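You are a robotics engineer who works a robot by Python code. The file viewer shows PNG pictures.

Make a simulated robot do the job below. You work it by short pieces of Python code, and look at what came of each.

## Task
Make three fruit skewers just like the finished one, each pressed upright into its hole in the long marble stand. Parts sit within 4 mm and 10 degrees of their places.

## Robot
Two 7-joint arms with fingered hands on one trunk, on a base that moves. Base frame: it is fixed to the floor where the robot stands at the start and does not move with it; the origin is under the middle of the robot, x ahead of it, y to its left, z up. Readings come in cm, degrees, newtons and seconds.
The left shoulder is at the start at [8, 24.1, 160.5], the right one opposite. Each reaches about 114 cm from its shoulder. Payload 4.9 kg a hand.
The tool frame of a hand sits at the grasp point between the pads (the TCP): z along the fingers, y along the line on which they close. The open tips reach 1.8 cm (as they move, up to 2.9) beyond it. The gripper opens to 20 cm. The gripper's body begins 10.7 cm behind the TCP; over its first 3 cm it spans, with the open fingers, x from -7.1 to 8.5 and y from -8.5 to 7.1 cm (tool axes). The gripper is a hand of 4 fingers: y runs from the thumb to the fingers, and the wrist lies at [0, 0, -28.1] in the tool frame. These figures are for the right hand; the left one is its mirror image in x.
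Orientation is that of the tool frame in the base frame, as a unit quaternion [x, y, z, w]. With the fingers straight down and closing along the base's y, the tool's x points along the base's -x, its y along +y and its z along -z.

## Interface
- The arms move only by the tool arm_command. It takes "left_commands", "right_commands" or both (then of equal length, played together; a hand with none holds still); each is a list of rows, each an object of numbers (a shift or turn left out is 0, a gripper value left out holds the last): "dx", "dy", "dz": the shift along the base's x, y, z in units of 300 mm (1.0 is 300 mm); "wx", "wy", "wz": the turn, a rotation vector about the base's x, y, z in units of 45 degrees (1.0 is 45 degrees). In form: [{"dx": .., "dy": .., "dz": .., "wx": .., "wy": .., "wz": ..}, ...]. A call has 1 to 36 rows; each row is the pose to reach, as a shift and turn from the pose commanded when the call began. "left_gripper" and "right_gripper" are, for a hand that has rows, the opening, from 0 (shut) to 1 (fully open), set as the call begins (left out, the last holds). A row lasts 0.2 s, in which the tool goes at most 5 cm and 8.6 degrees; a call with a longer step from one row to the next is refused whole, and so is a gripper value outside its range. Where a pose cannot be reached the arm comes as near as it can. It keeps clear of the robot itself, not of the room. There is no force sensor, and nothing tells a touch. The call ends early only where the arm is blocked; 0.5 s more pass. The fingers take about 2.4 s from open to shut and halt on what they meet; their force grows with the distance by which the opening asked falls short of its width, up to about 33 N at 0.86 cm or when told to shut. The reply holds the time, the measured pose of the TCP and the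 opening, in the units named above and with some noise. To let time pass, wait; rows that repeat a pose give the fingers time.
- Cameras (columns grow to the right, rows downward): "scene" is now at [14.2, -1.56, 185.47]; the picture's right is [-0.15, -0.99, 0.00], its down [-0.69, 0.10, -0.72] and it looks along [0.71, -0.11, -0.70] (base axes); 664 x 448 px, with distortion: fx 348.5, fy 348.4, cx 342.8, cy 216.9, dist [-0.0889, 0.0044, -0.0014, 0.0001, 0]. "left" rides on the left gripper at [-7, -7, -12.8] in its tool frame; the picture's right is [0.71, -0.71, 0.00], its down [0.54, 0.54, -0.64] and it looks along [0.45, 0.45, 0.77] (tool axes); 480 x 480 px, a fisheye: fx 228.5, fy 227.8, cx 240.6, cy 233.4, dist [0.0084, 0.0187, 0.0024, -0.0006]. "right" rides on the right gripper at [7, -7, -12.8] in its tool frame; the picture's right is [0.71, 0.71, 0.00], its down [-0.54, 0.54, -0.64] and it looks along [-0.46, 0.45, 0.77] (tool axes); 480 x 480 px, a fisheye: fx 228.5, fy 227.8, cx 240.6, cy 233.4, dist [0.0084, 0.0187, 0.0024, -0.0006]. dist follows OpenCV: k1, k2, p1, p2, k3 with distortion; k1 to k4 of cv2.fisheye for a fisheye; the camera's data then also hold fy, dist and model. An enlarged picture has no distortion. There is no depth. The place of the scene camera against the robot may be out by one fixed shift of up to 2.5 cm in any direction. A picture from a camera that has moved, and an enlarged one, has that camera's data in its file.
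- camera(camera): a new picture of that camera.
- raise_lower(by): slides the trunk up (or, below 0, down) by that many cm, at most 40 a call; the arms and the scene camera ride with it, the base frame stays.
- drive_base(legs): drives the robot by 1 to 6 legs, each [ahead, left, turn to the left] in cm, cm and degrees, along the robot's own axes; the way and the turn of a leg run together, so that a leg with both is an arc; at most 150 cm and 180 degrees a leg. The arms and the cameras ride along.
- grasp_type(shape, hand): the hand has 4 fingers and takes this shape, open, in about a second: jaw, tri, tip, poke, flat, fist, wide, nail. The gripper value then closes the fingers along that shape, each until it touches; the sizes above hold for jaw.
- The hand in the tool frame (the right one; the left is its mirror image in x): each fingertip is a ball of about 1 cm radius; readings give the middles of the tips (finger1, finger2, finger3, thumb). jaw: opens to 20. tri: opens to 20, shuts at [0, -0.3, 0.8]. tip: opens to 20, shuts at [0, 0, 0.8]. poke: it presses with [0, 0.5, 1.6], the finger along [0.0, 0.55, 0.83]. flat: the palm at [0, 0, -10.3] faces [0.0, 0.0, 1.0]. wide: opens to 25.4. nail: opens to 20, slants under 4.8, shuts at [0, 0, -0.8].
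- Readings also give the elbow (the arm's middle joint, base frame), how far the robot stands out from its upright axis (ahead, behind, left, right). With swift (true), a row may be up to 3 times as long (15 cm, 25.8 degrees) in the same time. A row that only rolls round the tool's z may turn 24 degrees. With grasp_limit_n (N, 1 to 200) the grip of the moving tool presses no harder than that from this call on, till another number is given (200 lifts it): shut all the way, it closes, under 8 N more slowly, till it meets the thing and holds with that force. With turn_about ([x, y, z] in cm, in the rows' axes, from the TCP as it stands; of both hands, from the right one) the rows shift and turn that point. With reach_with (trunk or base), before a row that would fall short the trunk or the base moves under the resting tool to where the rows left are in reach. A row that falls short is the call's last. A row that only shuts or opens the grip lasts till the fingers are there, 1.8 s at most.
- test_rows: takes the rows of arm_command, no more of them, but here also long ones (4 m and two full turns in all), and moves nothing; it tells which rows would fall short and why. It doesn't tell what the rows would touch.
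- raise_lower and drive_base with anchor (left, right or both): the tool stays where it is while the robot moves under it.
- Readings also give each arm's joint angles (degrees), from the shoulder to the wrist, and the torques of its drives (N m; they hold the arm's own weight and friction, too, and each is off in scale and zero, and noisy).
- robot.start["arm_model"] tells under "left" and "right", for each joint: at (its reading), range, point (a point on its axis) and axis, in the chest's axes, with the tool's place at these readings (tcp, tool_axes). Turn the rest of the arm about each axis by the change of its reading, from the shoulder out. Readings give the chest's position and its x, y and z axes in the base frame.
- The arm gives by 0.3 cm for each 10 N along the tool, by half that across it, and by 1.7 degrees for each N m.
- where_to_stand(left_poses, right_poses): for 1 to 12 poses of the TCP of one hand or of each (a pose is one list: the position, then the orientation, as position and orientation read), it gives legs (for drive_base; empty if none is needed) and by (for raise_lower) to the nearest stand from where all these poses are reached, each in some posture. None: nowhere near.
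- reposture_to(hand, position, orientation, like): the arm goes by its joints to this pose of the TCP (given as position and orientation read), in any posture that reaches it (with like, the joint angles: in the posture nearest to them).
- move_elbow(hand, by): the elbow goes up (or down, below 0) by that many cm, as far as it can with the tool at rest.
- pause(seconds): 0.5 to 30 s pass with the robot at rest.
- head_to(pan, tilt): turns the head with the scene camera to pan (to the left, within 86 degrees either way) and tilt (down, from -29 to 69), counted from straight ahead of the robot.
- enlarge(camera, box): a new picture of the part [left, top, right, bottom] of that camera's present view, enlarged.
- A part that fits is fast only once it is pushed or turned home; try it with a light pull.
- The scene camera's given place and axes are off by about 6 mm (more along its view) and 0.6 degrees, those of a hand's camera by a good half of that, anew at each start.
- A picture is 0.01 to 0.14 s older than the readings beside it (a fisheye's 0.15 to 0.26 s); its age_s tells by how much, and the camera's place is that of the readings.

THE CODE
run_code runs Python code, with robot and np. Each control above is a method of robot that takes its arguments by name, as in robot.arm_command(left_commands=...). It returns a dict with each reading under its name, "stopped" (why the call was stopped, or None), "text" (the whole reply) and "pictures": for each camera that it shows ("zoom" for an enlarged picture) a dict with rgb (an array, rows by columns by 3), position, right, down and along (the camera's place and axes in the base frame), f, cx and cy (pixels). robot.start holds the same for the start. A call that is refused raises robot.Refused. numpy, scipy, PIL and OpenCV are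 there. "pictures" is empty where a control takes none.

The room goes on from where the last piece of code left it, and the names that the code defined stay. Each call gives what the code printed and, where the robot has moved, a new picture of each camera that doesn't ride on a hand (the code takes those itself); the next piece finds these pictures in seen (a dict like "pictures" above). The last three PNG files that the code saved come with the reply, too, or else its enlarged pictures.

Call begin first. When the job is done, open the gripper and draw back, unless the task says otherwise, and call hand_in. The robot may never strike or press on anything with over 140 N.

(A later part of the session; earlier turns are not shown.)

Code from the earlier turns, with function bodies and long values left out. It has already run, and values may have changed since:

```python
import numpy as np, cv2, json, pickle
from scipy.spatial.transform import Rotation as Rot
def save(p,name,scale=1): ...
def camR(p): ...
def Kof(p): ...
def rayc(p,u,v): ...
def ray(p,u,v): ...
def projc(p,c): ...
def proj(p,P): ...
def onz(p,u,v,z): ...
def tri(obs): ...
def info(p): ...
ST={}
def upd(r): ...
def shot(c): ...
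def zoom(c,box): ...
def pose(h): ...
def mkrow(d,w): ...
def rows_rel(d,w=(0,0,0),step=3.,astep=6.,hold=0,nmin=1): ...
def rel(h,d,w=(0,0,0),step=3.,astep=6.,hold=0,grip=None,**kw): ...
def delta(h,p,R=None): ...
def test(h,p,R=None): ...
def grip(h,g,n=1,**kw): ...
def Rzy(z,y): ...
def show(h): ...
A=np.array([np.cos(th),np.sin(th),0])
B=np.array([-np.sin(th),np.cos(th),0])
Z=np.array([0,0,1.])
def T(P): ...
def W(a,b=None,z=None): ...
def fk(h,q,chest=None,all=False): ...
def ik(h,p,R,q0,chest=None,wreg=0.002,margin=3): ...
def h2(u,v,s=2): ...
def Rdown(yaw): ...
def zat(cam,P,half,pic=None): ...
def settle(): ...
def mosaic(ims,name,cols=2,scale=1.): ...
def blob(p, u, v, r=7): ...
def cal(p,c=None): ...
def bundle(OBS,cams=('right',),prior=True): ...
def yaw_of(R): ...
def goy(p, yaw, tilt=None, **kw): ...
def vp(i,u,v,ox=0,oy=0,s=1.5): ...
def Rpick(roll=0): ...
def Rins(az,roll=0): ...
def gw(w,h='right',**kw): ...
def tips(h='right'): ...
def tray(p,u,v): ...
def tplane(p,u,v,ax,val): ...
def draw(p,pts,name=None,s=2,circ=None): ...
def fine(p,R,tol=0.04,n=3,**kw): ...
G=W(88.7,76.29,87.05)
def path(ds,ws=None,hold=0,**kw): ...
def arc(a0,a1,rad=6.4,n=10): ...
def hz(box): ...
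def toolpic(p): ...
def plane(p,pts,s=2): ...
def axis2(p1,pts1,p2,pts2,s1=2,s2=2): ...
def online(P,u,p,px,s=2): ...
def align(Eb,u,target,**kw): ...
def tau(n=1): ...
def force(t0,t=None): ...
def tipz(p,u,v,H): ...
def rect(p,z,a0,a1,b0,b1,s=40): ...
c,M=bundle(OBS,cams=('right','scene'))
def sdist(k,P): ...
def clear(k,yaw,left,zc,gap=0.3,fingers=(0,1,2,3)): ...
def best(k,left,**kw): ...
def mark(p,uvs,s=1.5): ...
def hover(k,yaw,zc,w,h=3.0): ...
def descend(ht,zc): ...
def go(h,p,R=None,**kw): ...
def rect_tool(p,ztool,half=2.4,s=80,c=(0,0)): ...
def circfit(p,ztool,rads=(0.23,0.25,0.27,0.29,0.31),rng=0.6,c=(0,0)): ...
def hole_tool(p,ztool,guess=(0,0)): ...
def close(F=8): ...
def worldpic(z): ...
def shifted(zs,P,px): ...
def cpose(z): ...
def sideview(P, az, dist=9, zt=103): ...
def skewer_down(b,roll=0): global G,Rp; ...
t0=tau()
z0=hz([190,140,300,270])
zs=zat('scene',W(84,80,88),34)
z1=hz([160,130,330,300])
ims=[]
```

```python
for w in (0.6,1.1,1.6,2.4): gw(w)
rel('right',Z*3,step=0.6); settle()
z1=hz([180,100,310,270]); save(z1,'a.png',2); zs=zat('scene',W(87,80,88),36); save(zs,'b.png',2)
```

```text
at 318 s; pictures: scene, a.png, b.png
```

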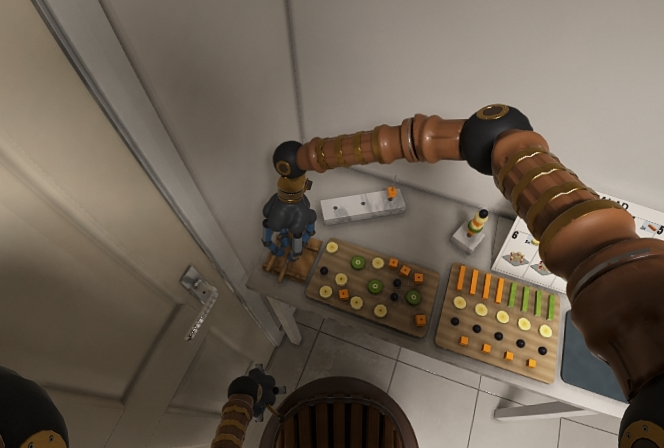

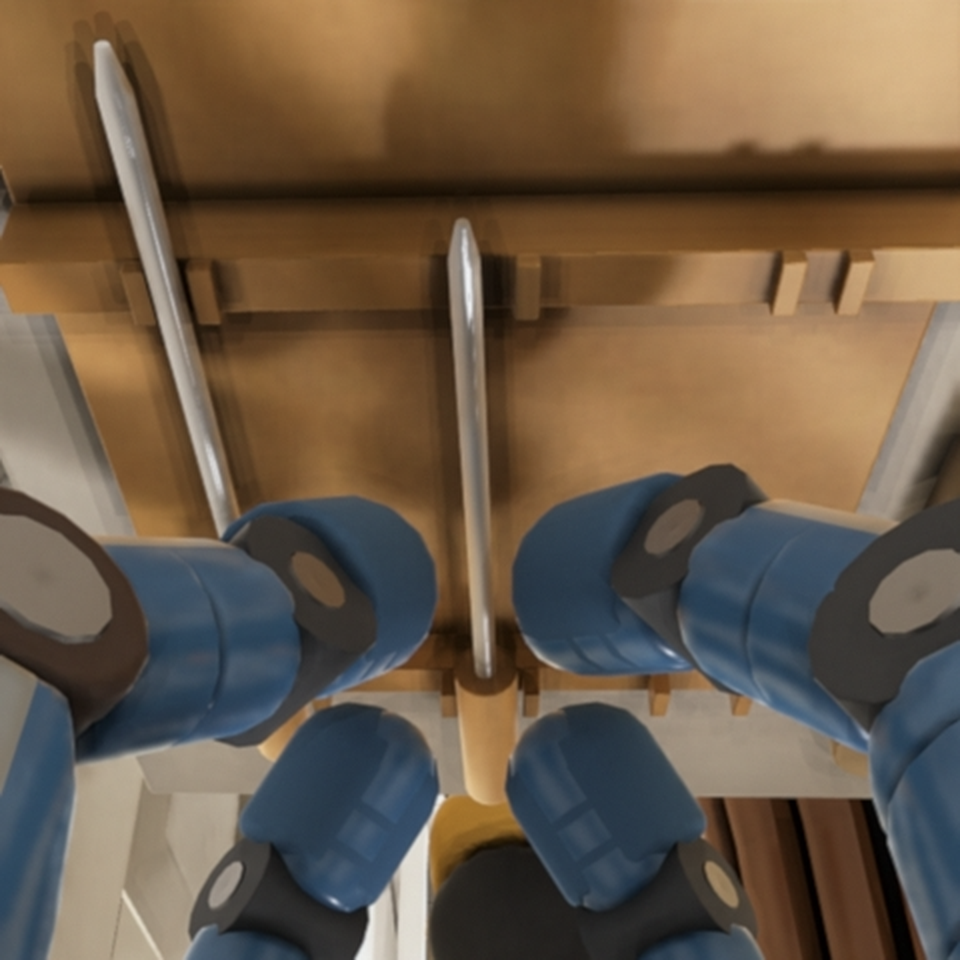

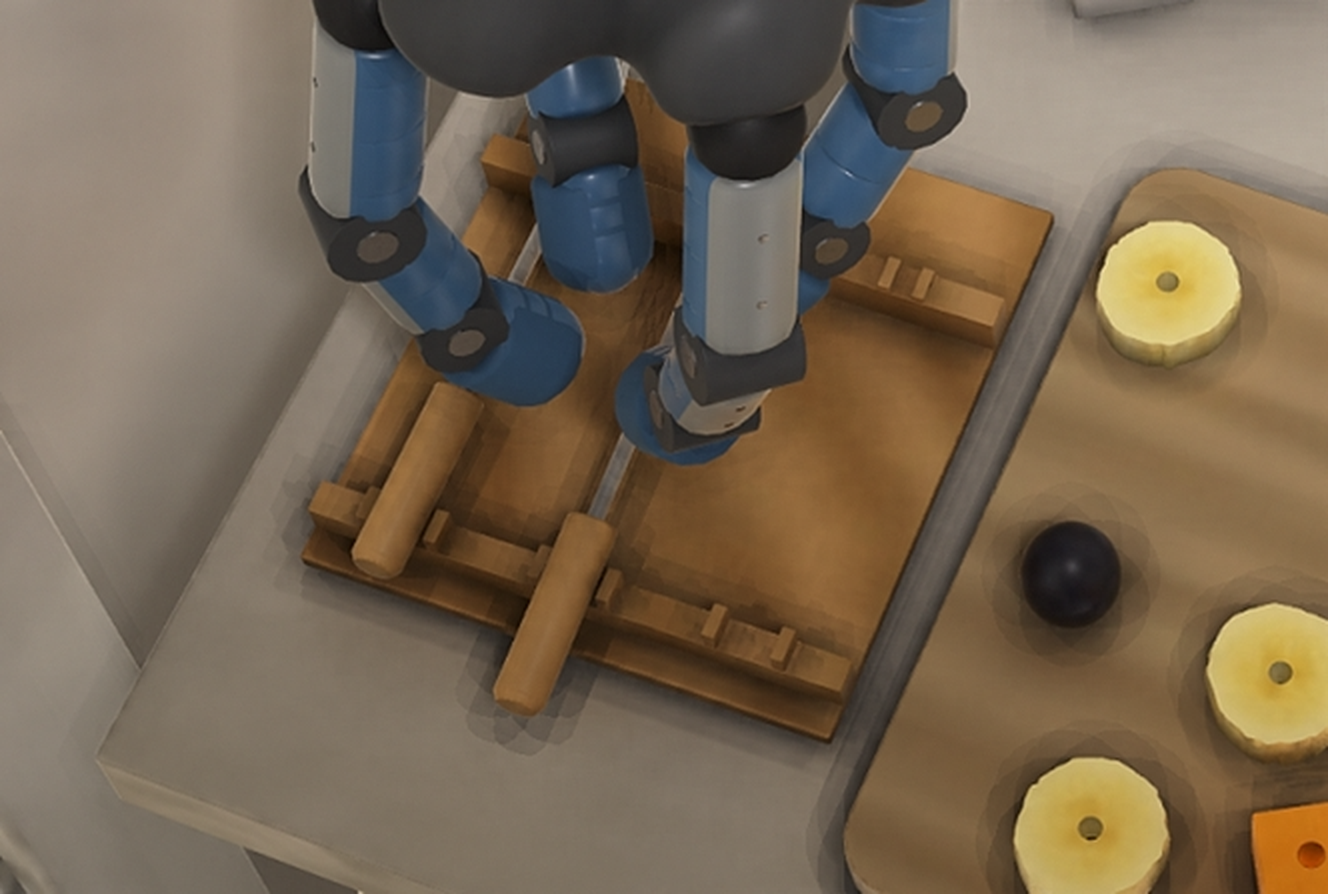

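```python
wp=cal(z1); Nn,e=tri([(wp,*h2(484,675)),(cal(zs),*h2(592,520))]); print(T(Nn),e); Tn=onz(wp,*h2(462,220),87.3); print(T(Tn),np.linalg.norm(Tn-Nn))
print('sk1 tip',T(onz(wp,*h2(102,42),87.0)),'rail',T(onz(wp,*h2(650,305),86.8)),T(onz(wp,*h2(300,311),86.8)))
u=(Tn-Nn)/np.linalg.norm(Tn-Nn); yw=np.degrees(np.arctan2(u@B,u@A)); print(yw)
TILT=28; Rp=Rot.from_rotvec(Z*np.radians(yw))*Rpick(0); zt=Rp.as_matrix()[:,2]
G=Nn+u*2.1; G[2]=87.08+0.25; print(T(G))
go('right',G-0.8*zt+Z*2.5,Rp,step=1,astep=3); gw(2.3); print(fine(G-0.8*zt+Z*2.5,Rp,tol=0.1,n=1)); show('right')
z=hz([190,110,300,260]); wp=worldpic(z); save(mark(z,[(proj(wp,Nn),'red'),(proj(wp,Tn),'red'),(proj(wp,G-Z*.25),'cyan')],2),'a.png')
```

```text
[85.36 80.31 87.13] [0.02 0.02]
[94.58 80.7  87.3 ] 9.226395318937419
sk1 tip [96.4  84.49 87.  ] rail [93.07 78.24 86.8 ] [92.99 82.84 86.8 ]
2.4072895106037655
[87.46 80.4  87.33]
(array([-0.09, -0.03,  0.04]), array([0.4 , 0.04, 0.4 ]))
right p [111.65  41.68  90.5 ] y [-0.83 -0.45  0.33] z [-0.44  0.15 -0.88] w 2.34 q [4.2, 67.1, -108.5, 66.5, 104.3, -69.1, -148.9] elbow [106.05, 4.33, 134.18]
at 321 s; pictures: scene, a.png
```

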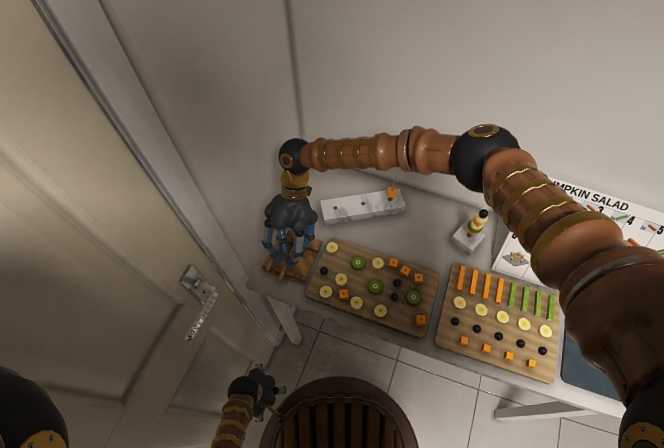

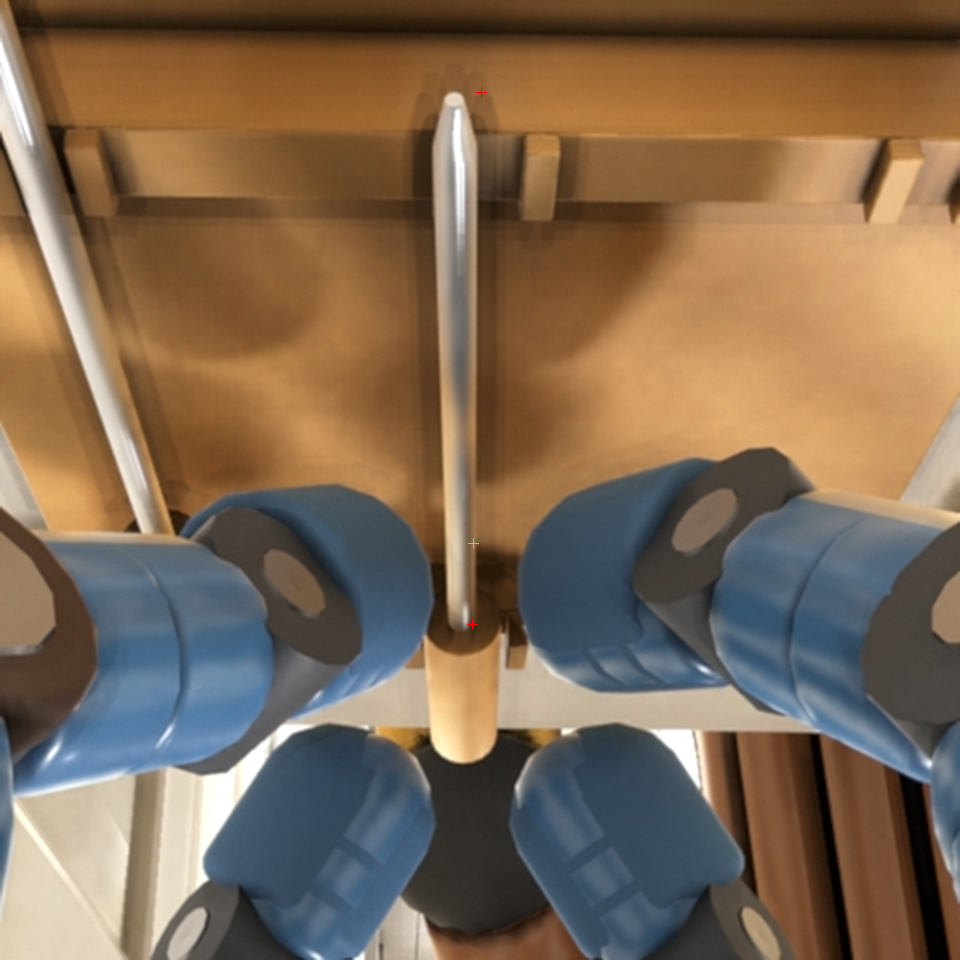

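```python
rel('right',W(0.0,0.2,0)); rel('right',-Z*1.5,step=0.5); settle(); t0=tau(2); rel('right',-Z*1.0,step=0.3); settle(); print(T(tips()),force(t0))
z0=hz([190,140,300,270])
close(15)
z1=hz([190,140,300,270]); zs=zat('scene',G,26); mosaic([z0,z1],'a.png',2,1.4); save(zs,'b.png',1.5)
```

```text
[[88.94 79.14 86.72]
 [86.24 79.14 88.07]
 [86.15 82.19 87.96]
 [88.81 82.17 86.62]] [-0.57  0.6   2.53]
closed 0.38 [[1.21, 0.08, 0.78], [0.01, 1.16, 0.81], [-1.04, -0.01, 0.83], [-0.01, -1.28, 0.81]]
at 328 s; pictures: scene, a.png, b.png
```

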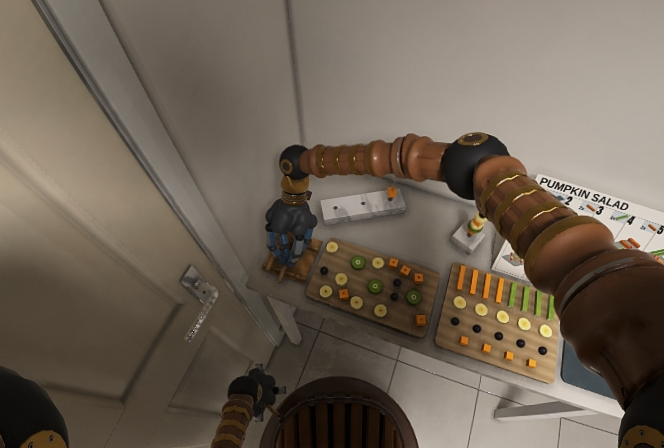

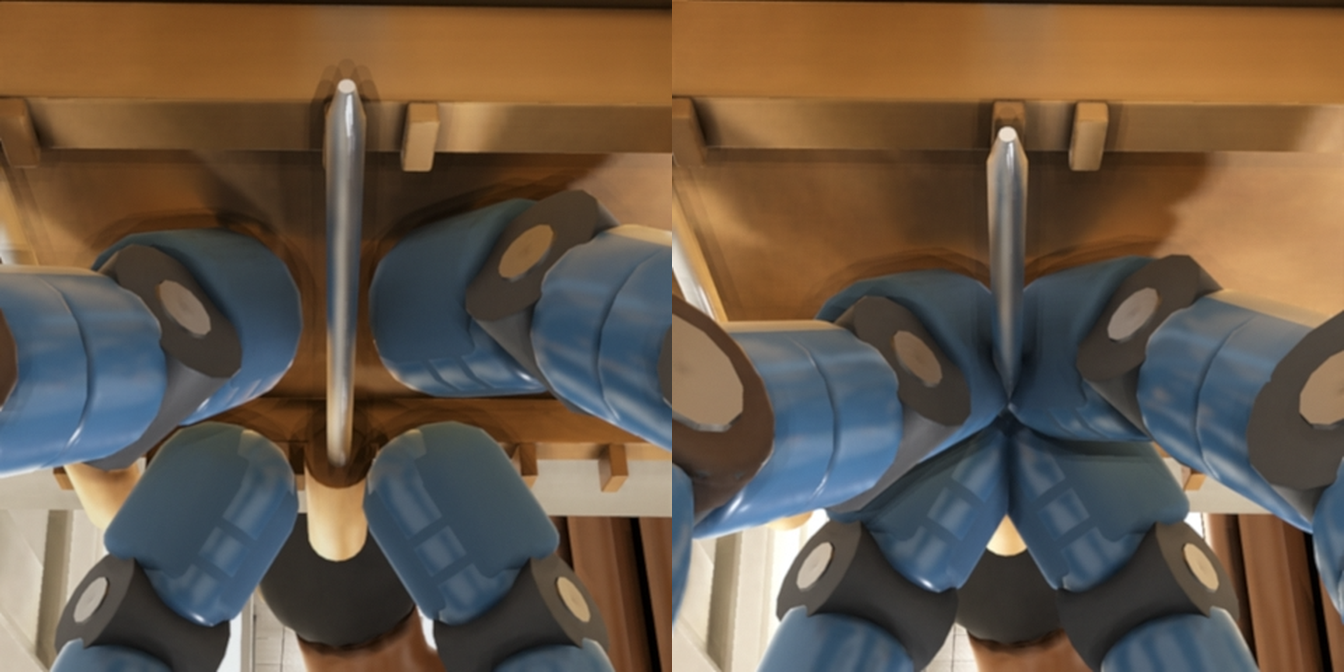

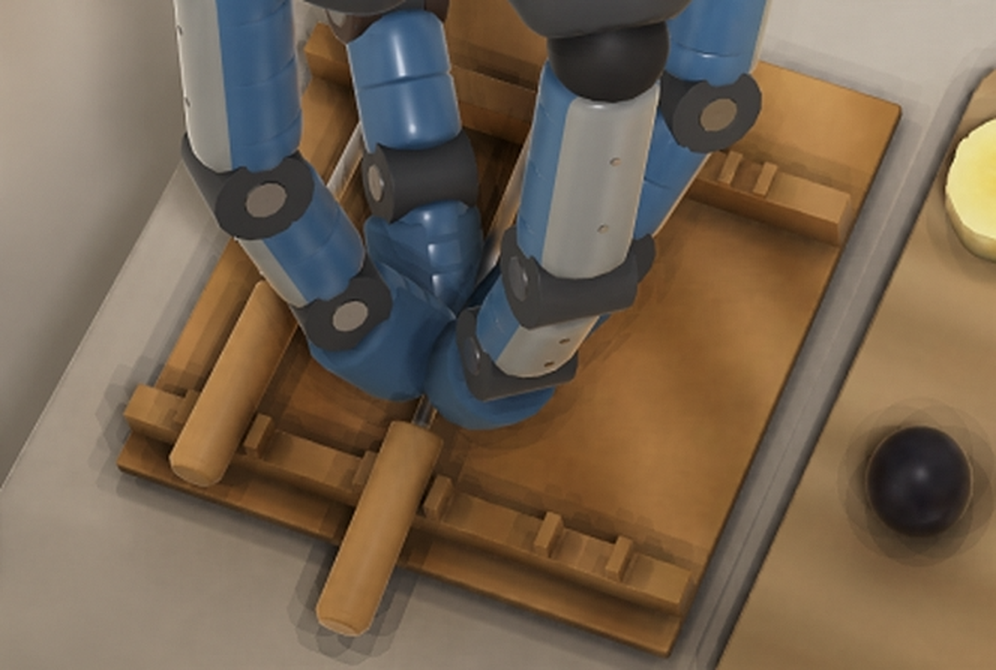

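```python
path([W(-0.05*i,0,0.25*i) for i in range(1,9)]); settle(); print(ST['right_width'],ST['right_fingertips'])
z0=hz([170,130,320,310]); zs0=zat('scene',G+Z*2,28)
mosaic([z0,zs0],'a.png',2,1.2)
```

```text
0.38 [[1.15, -0.03, 0.82], [-0.02, 1.05, 0.77], [-1.04, -0.01, 0.83], [0.03, -1.13, 0.76]]
at 330 s; pictures: scene, a.png
```

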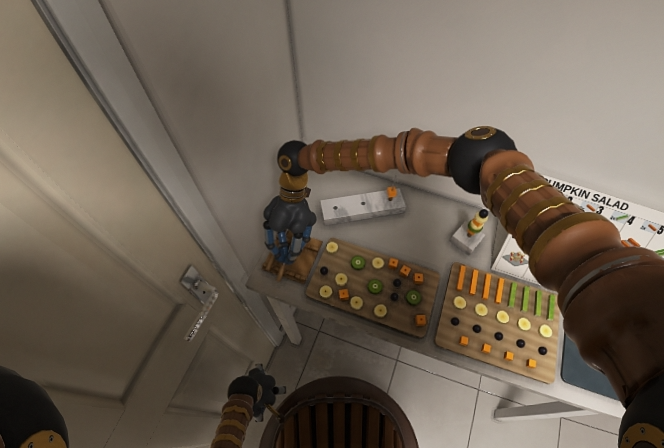

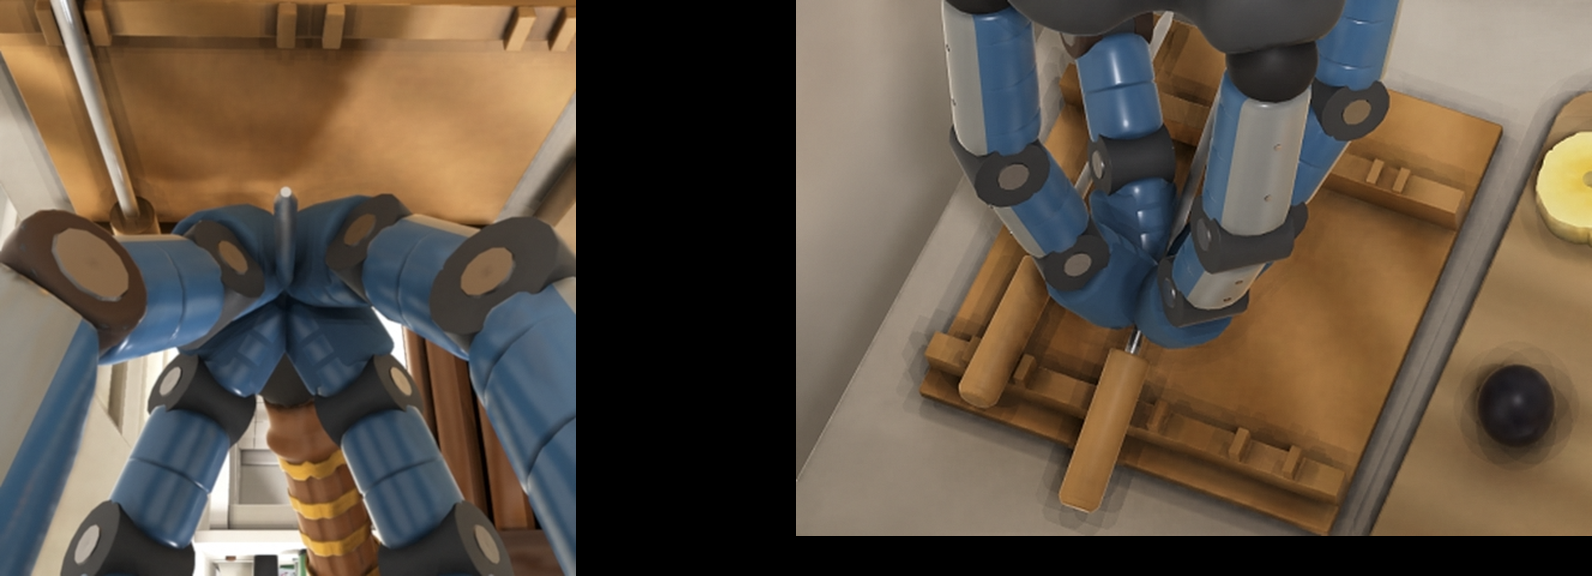

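```python
path([W(-0.12*i,0,0.25*i) for i in range(1,7)]); settle(); print(ST['right_width'],ST['right_fingertips'])
z0=hz([170,130,320,310]); zs0=zat('scene',G+Z*2,28)
robot.pause(seconds=2); z1=hz([170,130,320,310]); 
mosaic([z0,z1],'a.png',2,1.2); save(zs0,'b.png',2); print(T(tips().mean(0)))
```

```text
0.28 [[1.03, 0.06, 0.75], [-0.04, 0.68, 0.57], [-0.72, -0.11, 0.67], [0.01, -0.94, 0.68]]
[86.66 80.5  90.91]
at 334 s; pictures: scene, a.png, b.png
```

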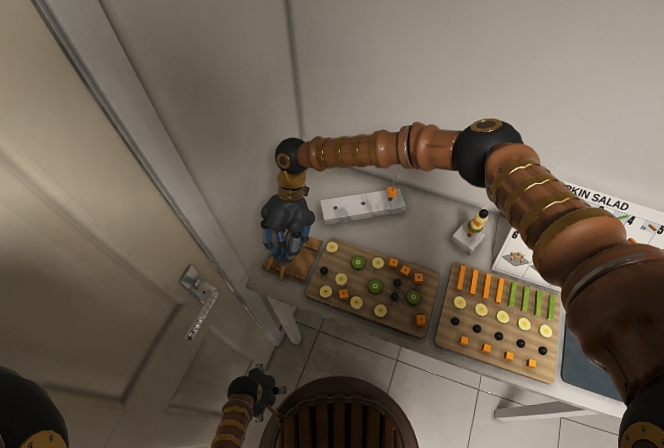

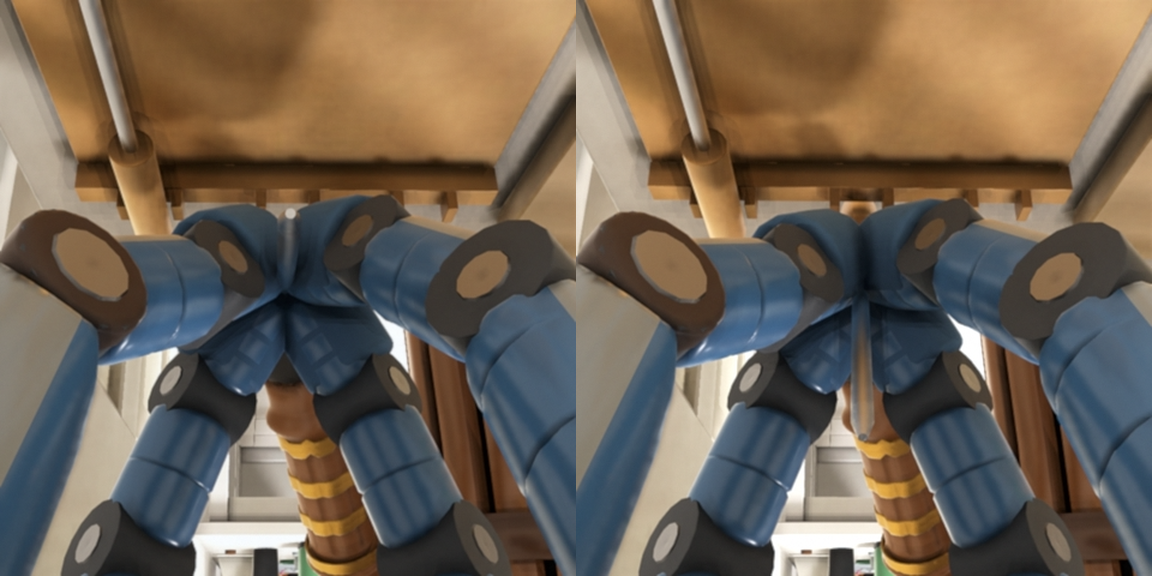

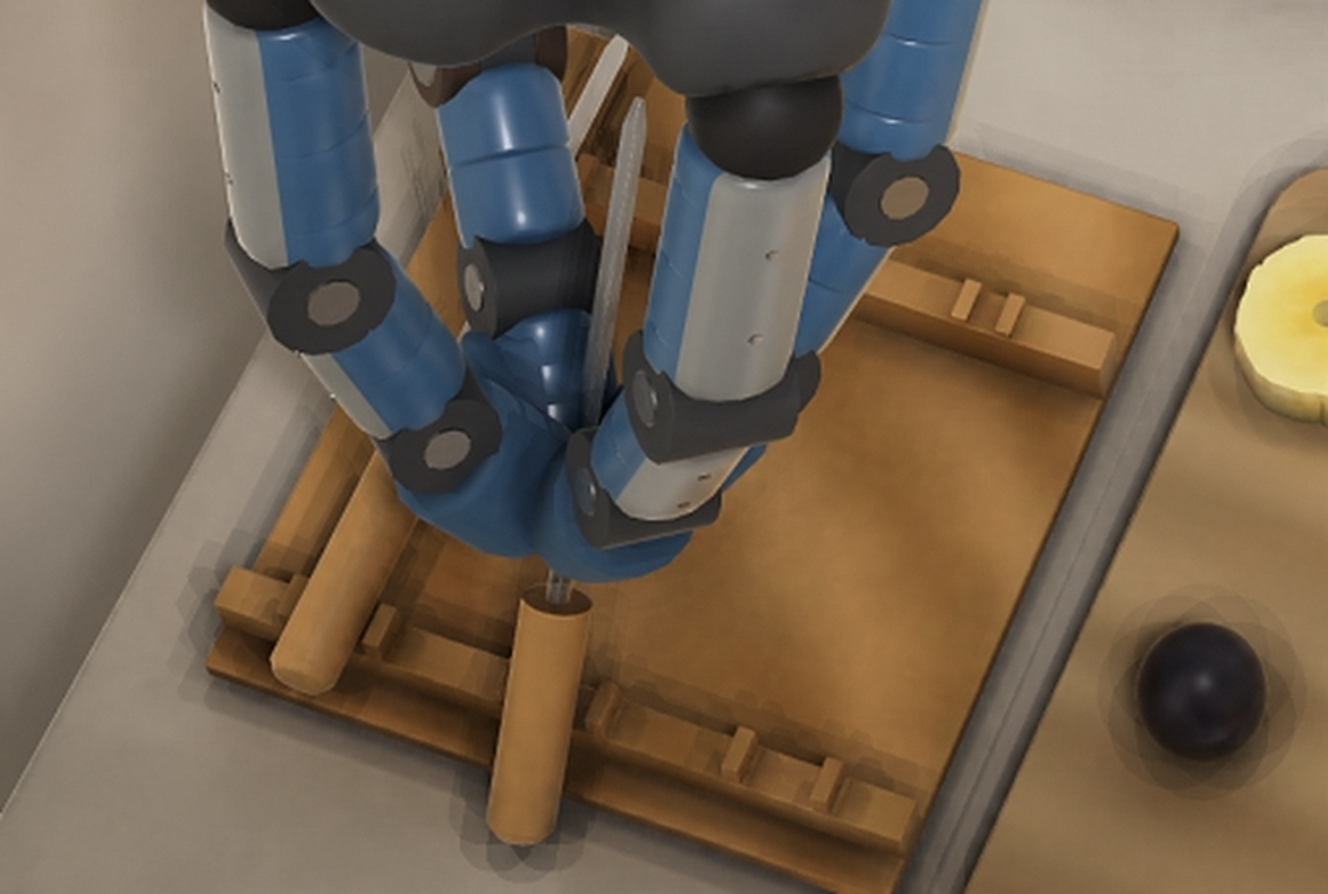

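```python
path([W(-0.13*i,0,0.22*i) for i in range(1,11)]); settle(); print(ST['right_width'],ST['right_fingertips'])
rel('right',Z*1.5,step=0.3); settle(); settle(); print(ST['right_width'],ST['right_fingertips'])
G2=tips().mean(0); z0=hz([135,110,345,330]); zs0=zat('scene',G2-Z,28); mosaic([z0,zs0],'a.png',2,1.2); print(T(G2))
```

```text
0.32 [[1.05, -0.12, 0.76], [-0.04, 0.65, 0.6], [-0.79, -0.07, 0.55], [0.04, -1.04, 0.71]]
0.32 [[1.09, 0.0, 0.81], [0.15, 0.61, 0.48], [-0.65, -0.01, 0.56], [0.04, -1.04, 0.71]]
[85.24 80.55 94.5 ]
at 340 s; pictures: scene, a.png
```

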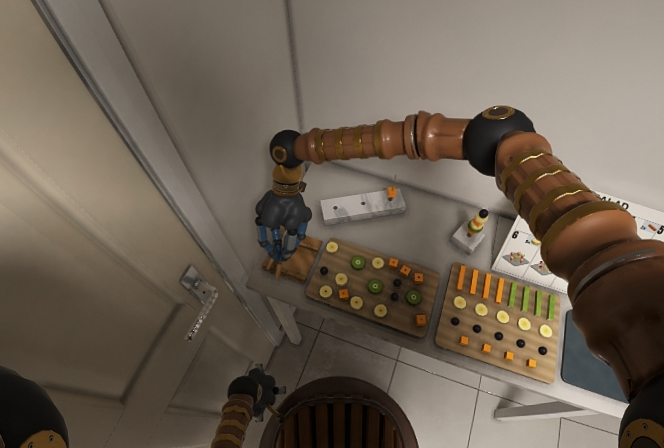

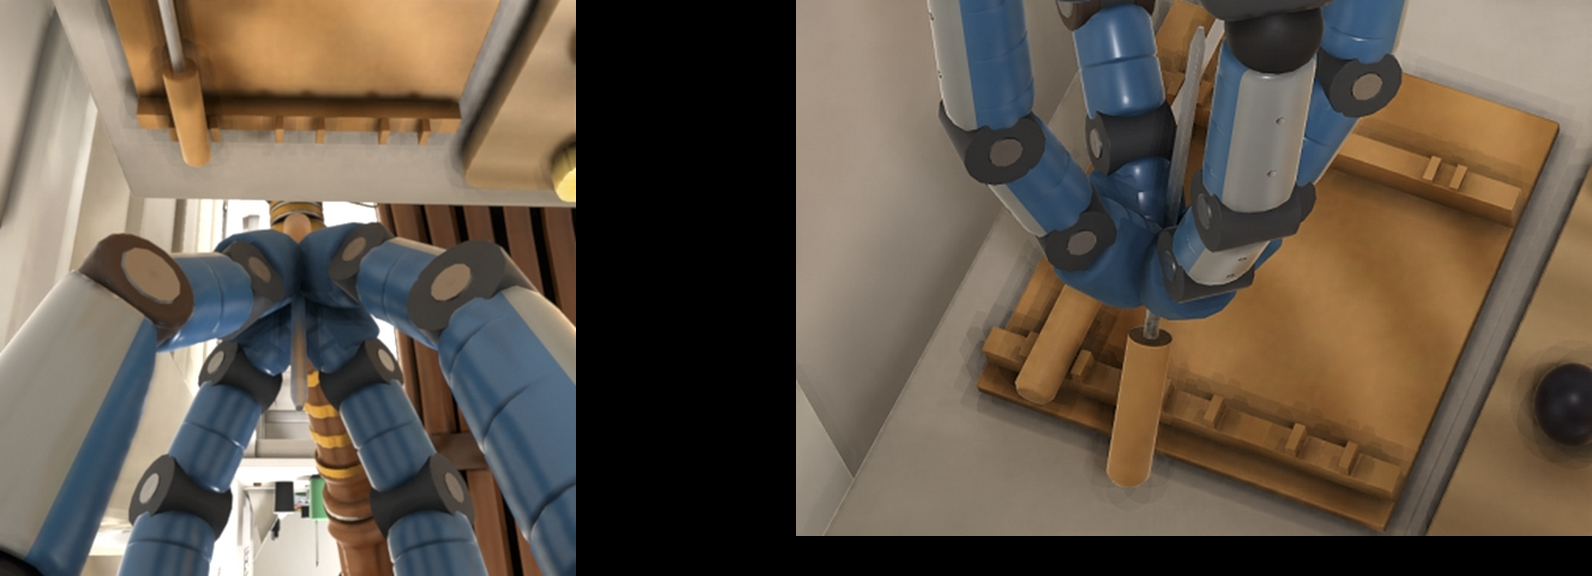

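```python
rel('right',W(2,0,3),step=0.7)
go('right',W(99,76,100),Rot.from_rotvec(B*np.radians(10))*Rdown(120),step=1.2,astep=3)
H2=M['H2'].copy(); print(T(H2))
go('right',W(105,69,100),Rdown(80),step=1.2,astep=4)
go('right',W(110.5,66.6,99.5),Rdown(53),step=1.2,astep=4); settle(); settle(); print(ST['right_width'],ST['right_fingertips'])
z1=hz([135,110,345,330]); save(z1,'a.png',2)
zs=zat('scene',H2+Z*8,32); save(zs,'b.png',2)
```

```text
[111.77  66.6   88.29]
0.32 [[0.94, 0.03, 0.69], [0.04, 0.28, 0.44], [-0.56, -0.46, 0.62], [0.02, -1.29, 0.77]]
at 350 s; pictures: scene, a.png, b.png
```

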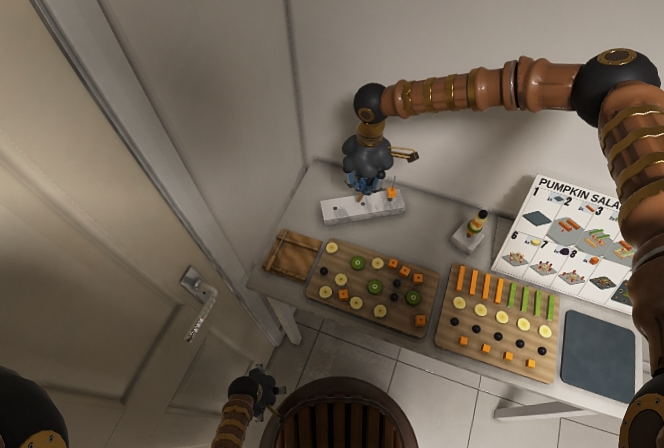

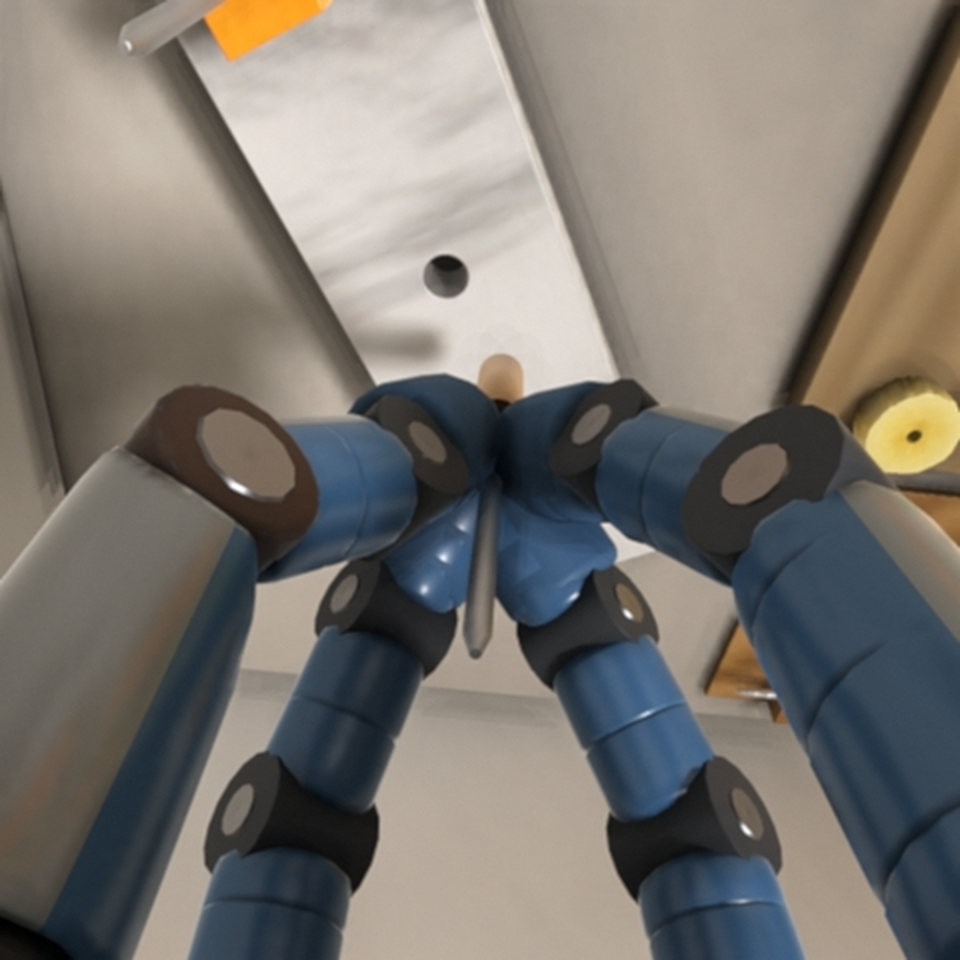

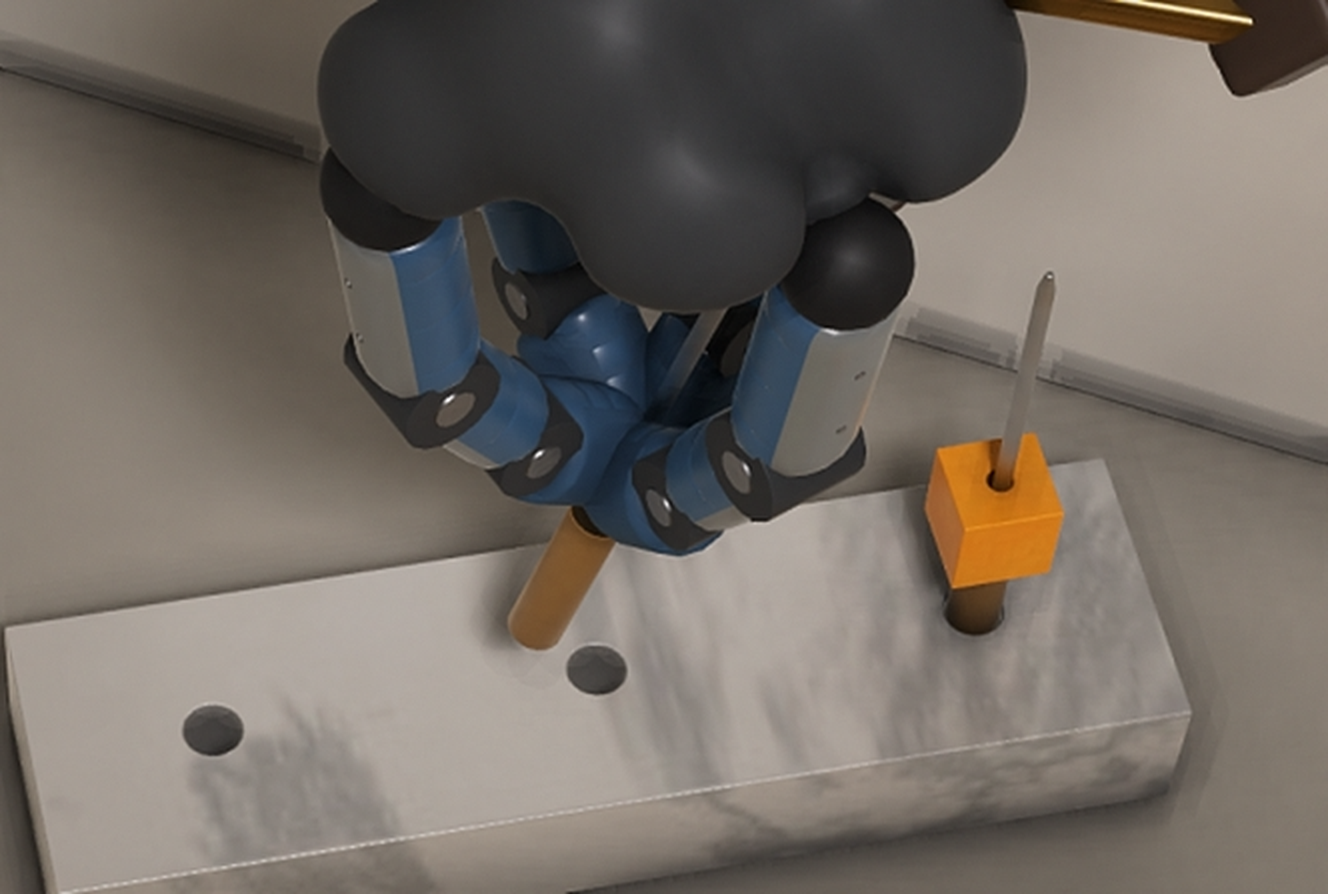

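```python
P,u=axis2(z1,[(475,655),(478,620),(489,510),(500,395),(501,372)],zs,[(712,314),(669,388),(588,535),(535,627)])
print('axis',T(P),T(u),np.degrees(np.arccos(u[2])))
Eb=online(P,u,zs,(535,628)); print('bottom',T(Eb),'tip',T(online(P,u,z1,(475,655))))
Hn,e=tri([(cal(z1),*h2(446,276)),(cal(zs),*h2(596,670))]); print('hole',T(Hn),e,T(H2))
print('tip3',T(tri([(cal(z1),*h2(127,44)),(cal(zs),*h2(1049,274))])[0]))
tgt=Hn.copy(); tgt[2]=Hn[2]+1.6
align(Eb,u,tgt); settle(); show('right')
z1=hz([135,110,345,330]); save(z1,'a.png',2)
zs=zat('scene',H2+Z*6,28); save(zs,'b.png',2)
```

```text
axis [109.98  68.09  90.  ] [ 0.08 -0.25  0.97] 14.933880814563198
bottom [110.11  67.67  91.64] tip [111.18  64.33 104.8 ]
hole [111.84  66.66  88.14] [0.02 0.02] [111.77  66.6   88.29]
tip3 [116.19  59.33  99.98]
right p [128.81  20.93  97.49] y [-0.51  0.83 -0.21] z [-0.02 -0.26 -0.97] w 0.26 q [10.3, 85.2, -122.2, 74.7, 87.7, -71.7, -55.1] elbow [109.26, -0.93, 146.64]
at 353 s; pictures: scene, a.png, b.png
```

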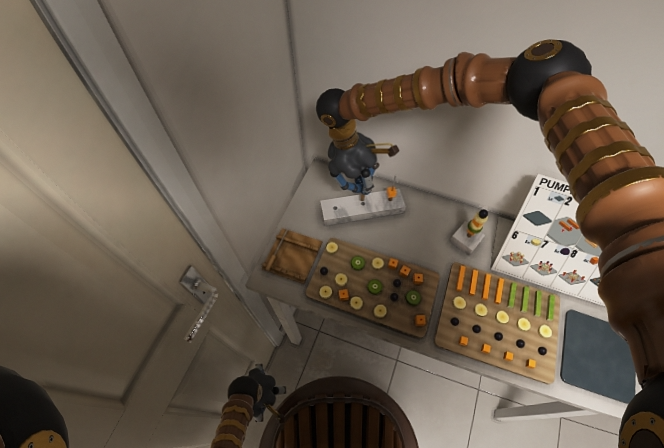

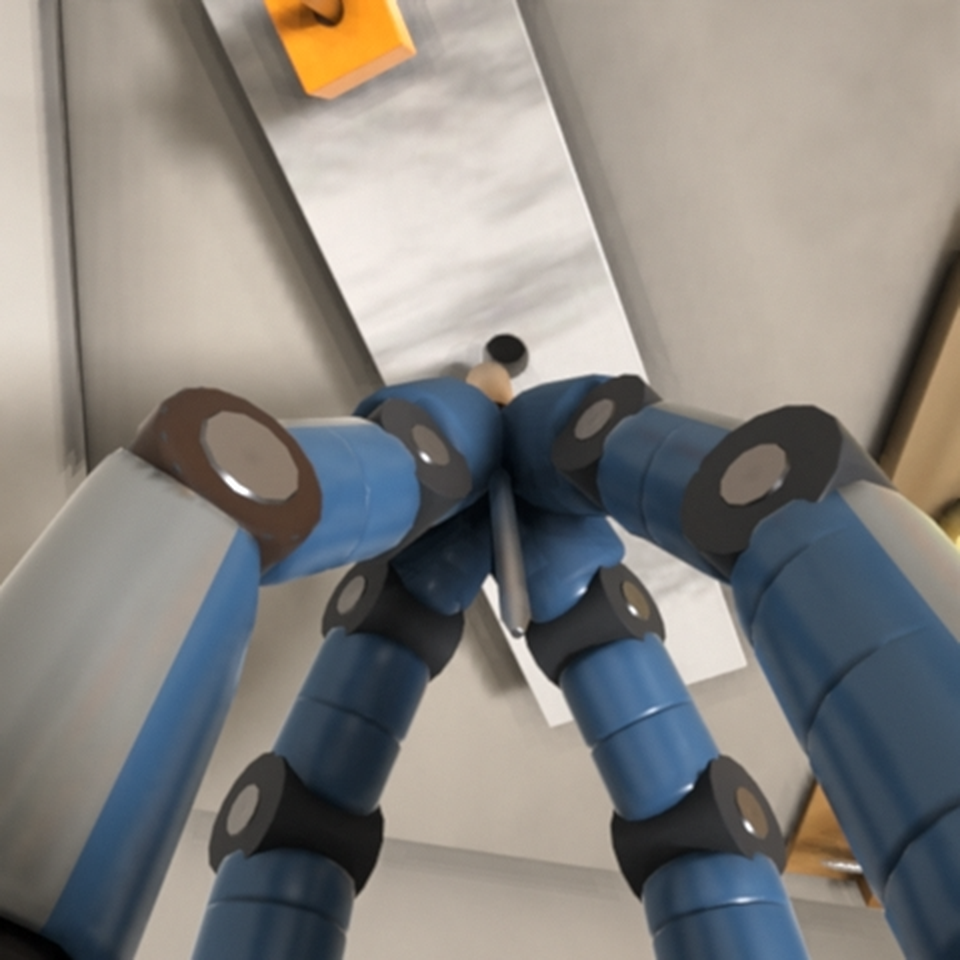

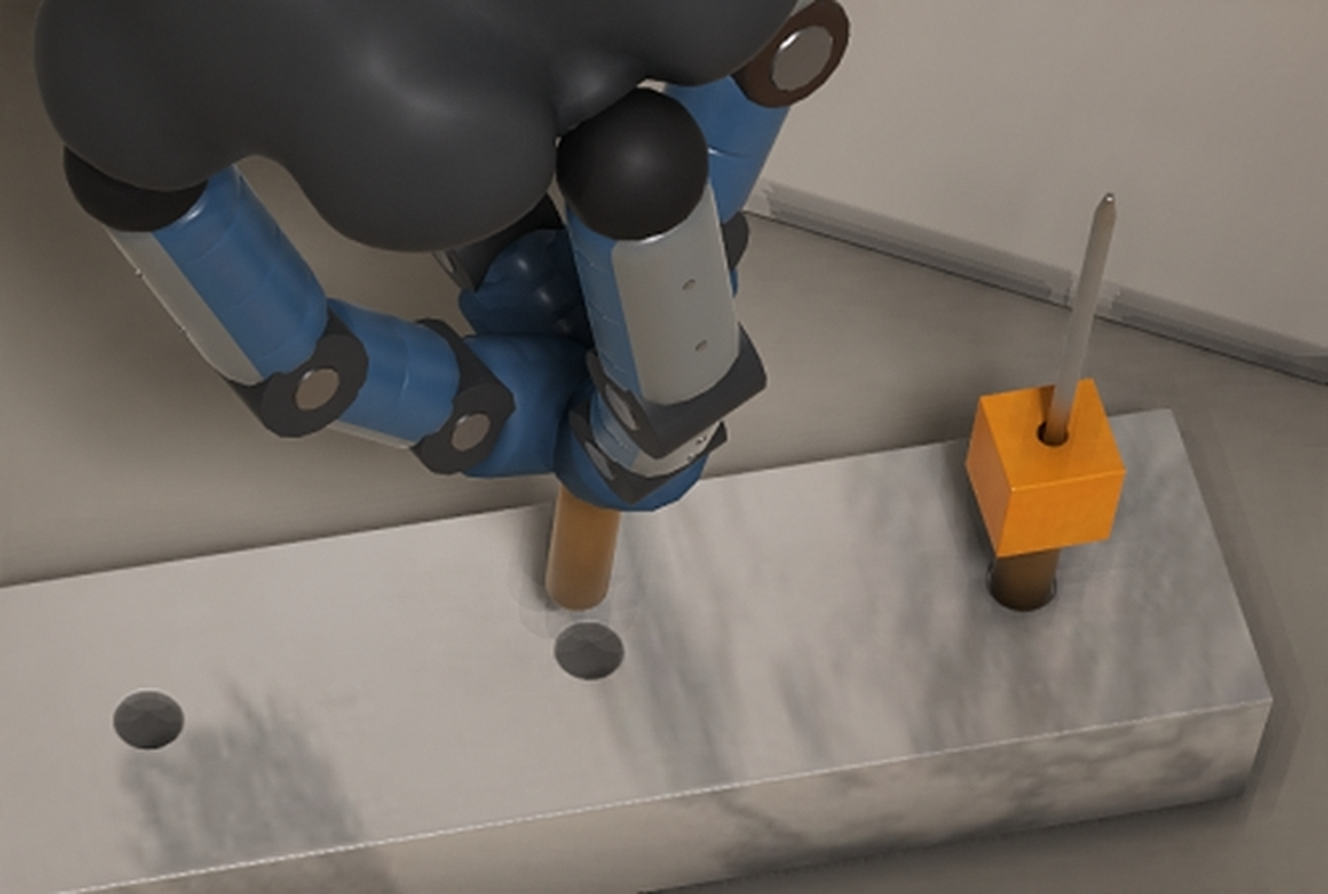

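```python
P,u=axis2(z1,[(519,631),(516,600),(501,490),(489,382)],zs,[(589,520),(583,550),(577,582)])
print('axis',T(P),T(u),np.degrees(np.arccos(u[2])))
Eb,e=tri([(cal(z1),*h2(488,383)),(cal(zs),*h2(577,585))]); print('bottom',T(Eb),e,'tip',T(online(P,u,z1,(519,631))))
Hn,e=tri([(cal(z1),*h2(506,356)),(cal(zs),*h2(589,651))]); print('hole',T(Hn),e,T(H2))
tgt=Hn+Z*0.8
u2=(u+Z)/np.linalg.norm(u+Z)
align(Eb,u2,tgt); settle(); print(ST['right_width'],ST['right_fingertips'])
z1=hz([195,140,295,280]); save(z1,'a.png',2)
zs=zat('scene',H2+Z*4,22); save(zs,'b.png',2)
```

```text
axis [112.13  67.09  90.  ] [-0.06 -0.06  1.  ] 4.9345032370266955
bottom [112.22  67.05  89.59] [0.06 0.06] tip [111.35  66.24 103.35]
hole [111.83  66.6   88.15] [0.07 0.07] [111.77  66.6   88.29]
0.28 [[1.09, 0.15, 0.79], [0.12, 0.49, 0.46], [-0.49, -0.27, 0.48], [-0.08, -1.1, 0.8]]
at 355 s; pictures: scene, a.png, b.png
```

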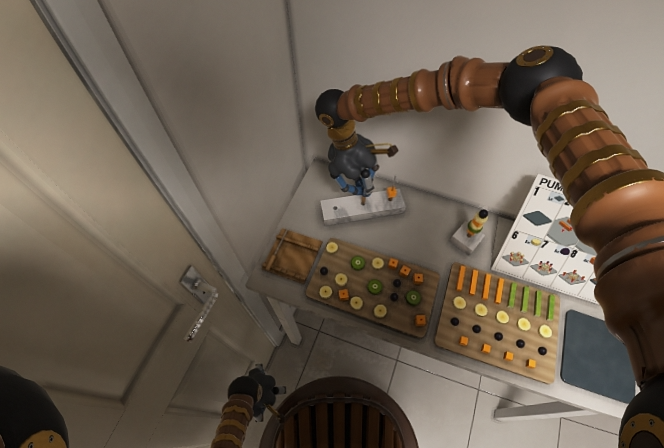

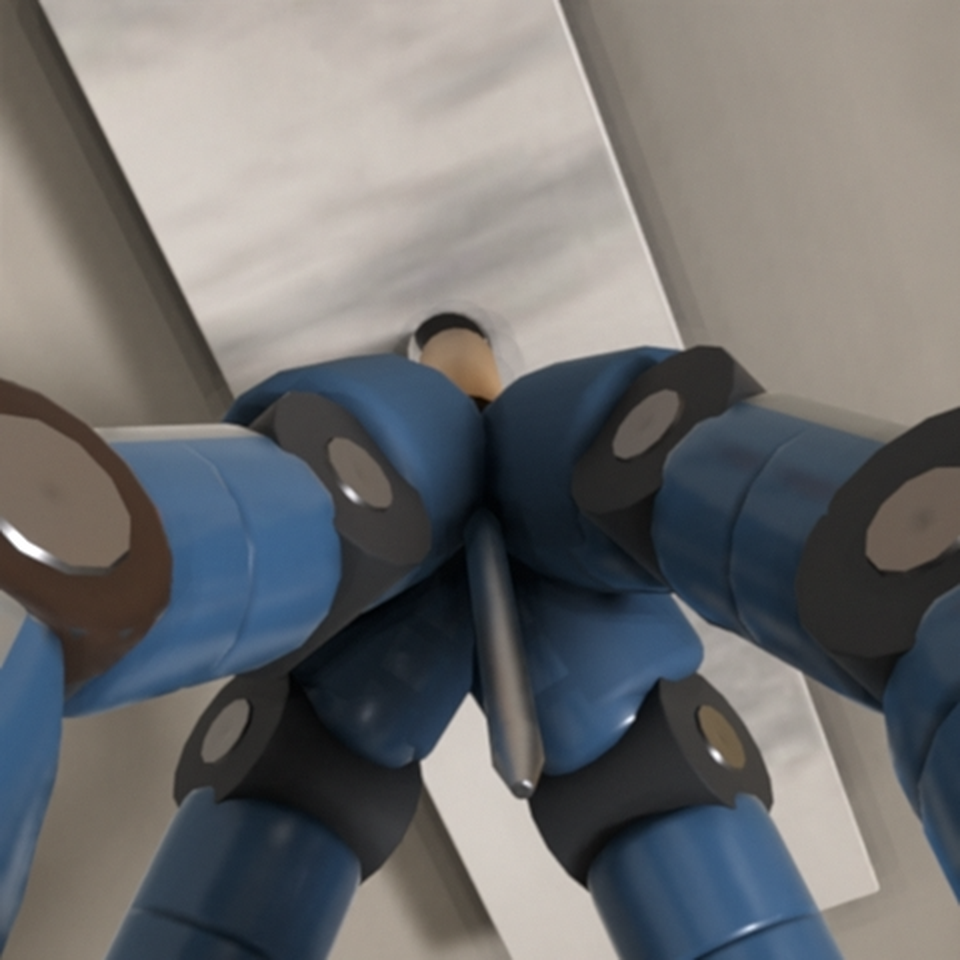

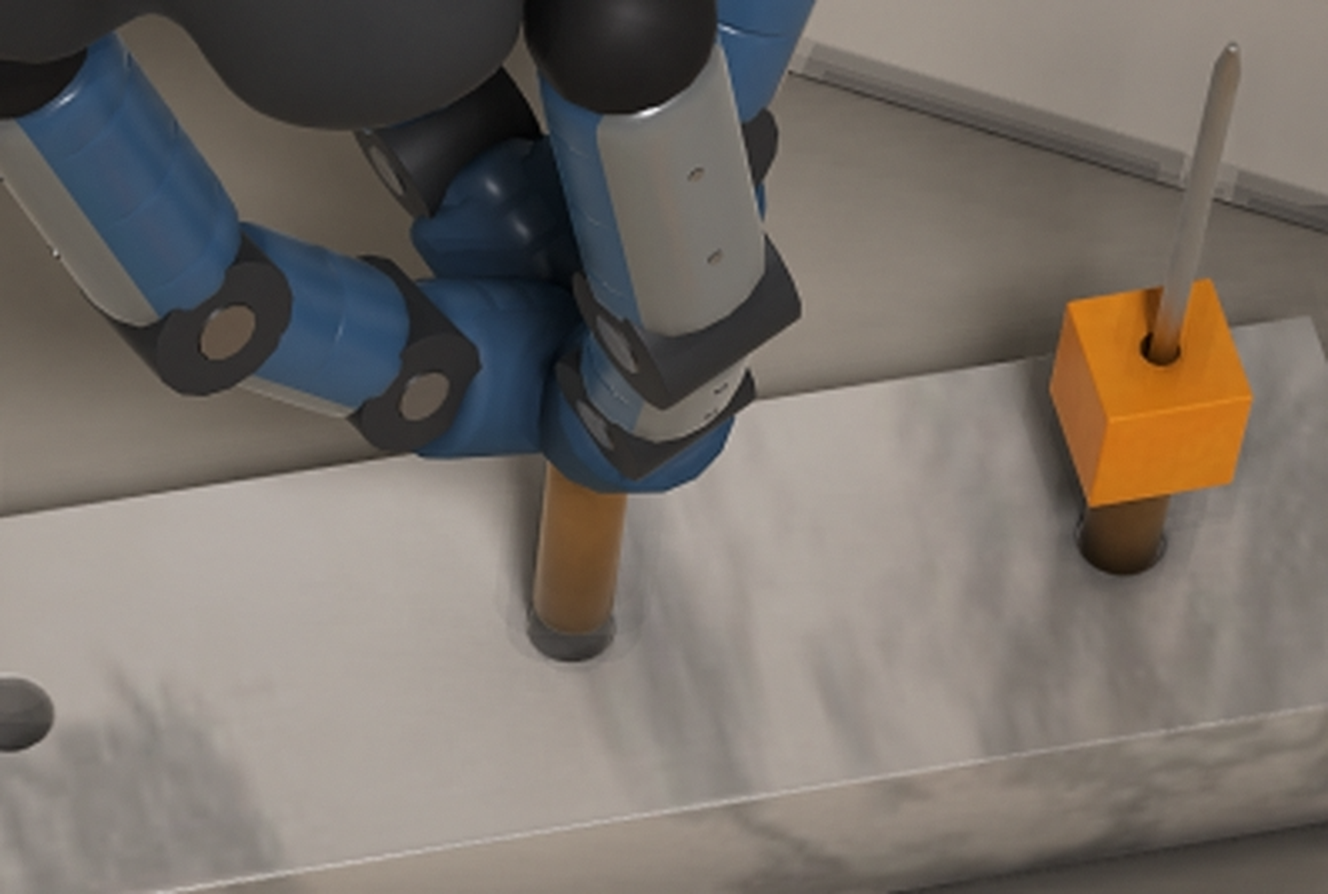

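```python
t0=tau(2)
for dz in (0.7,0.6):
    rel('right',-Z*dz,step=0.15); settle(); print(dz,T(pose('right')[0]),force(t0),ST['right_width'])
z1=hz([195,140,295,280]); zs=zat('scene',H2+Z*4,22)
draw(z1,[Hn,Hn+Z*3,Hn+Z*8,Hn+Z*13],'a.png',2); draw(zs,[Hn,Hn+Z*3,Hn+Z*8,Hn+Z*13],'b.png',2);
```

```text
0.7 [111.42  67.36  96.16] [ 0.33  0.33 -0.56] 0.35
0.6 [111.41  67.4   95.65] [ 0.45  0.15 -0.17] 0.35
at 359 s; pictures: scene, a.png, b.png
```

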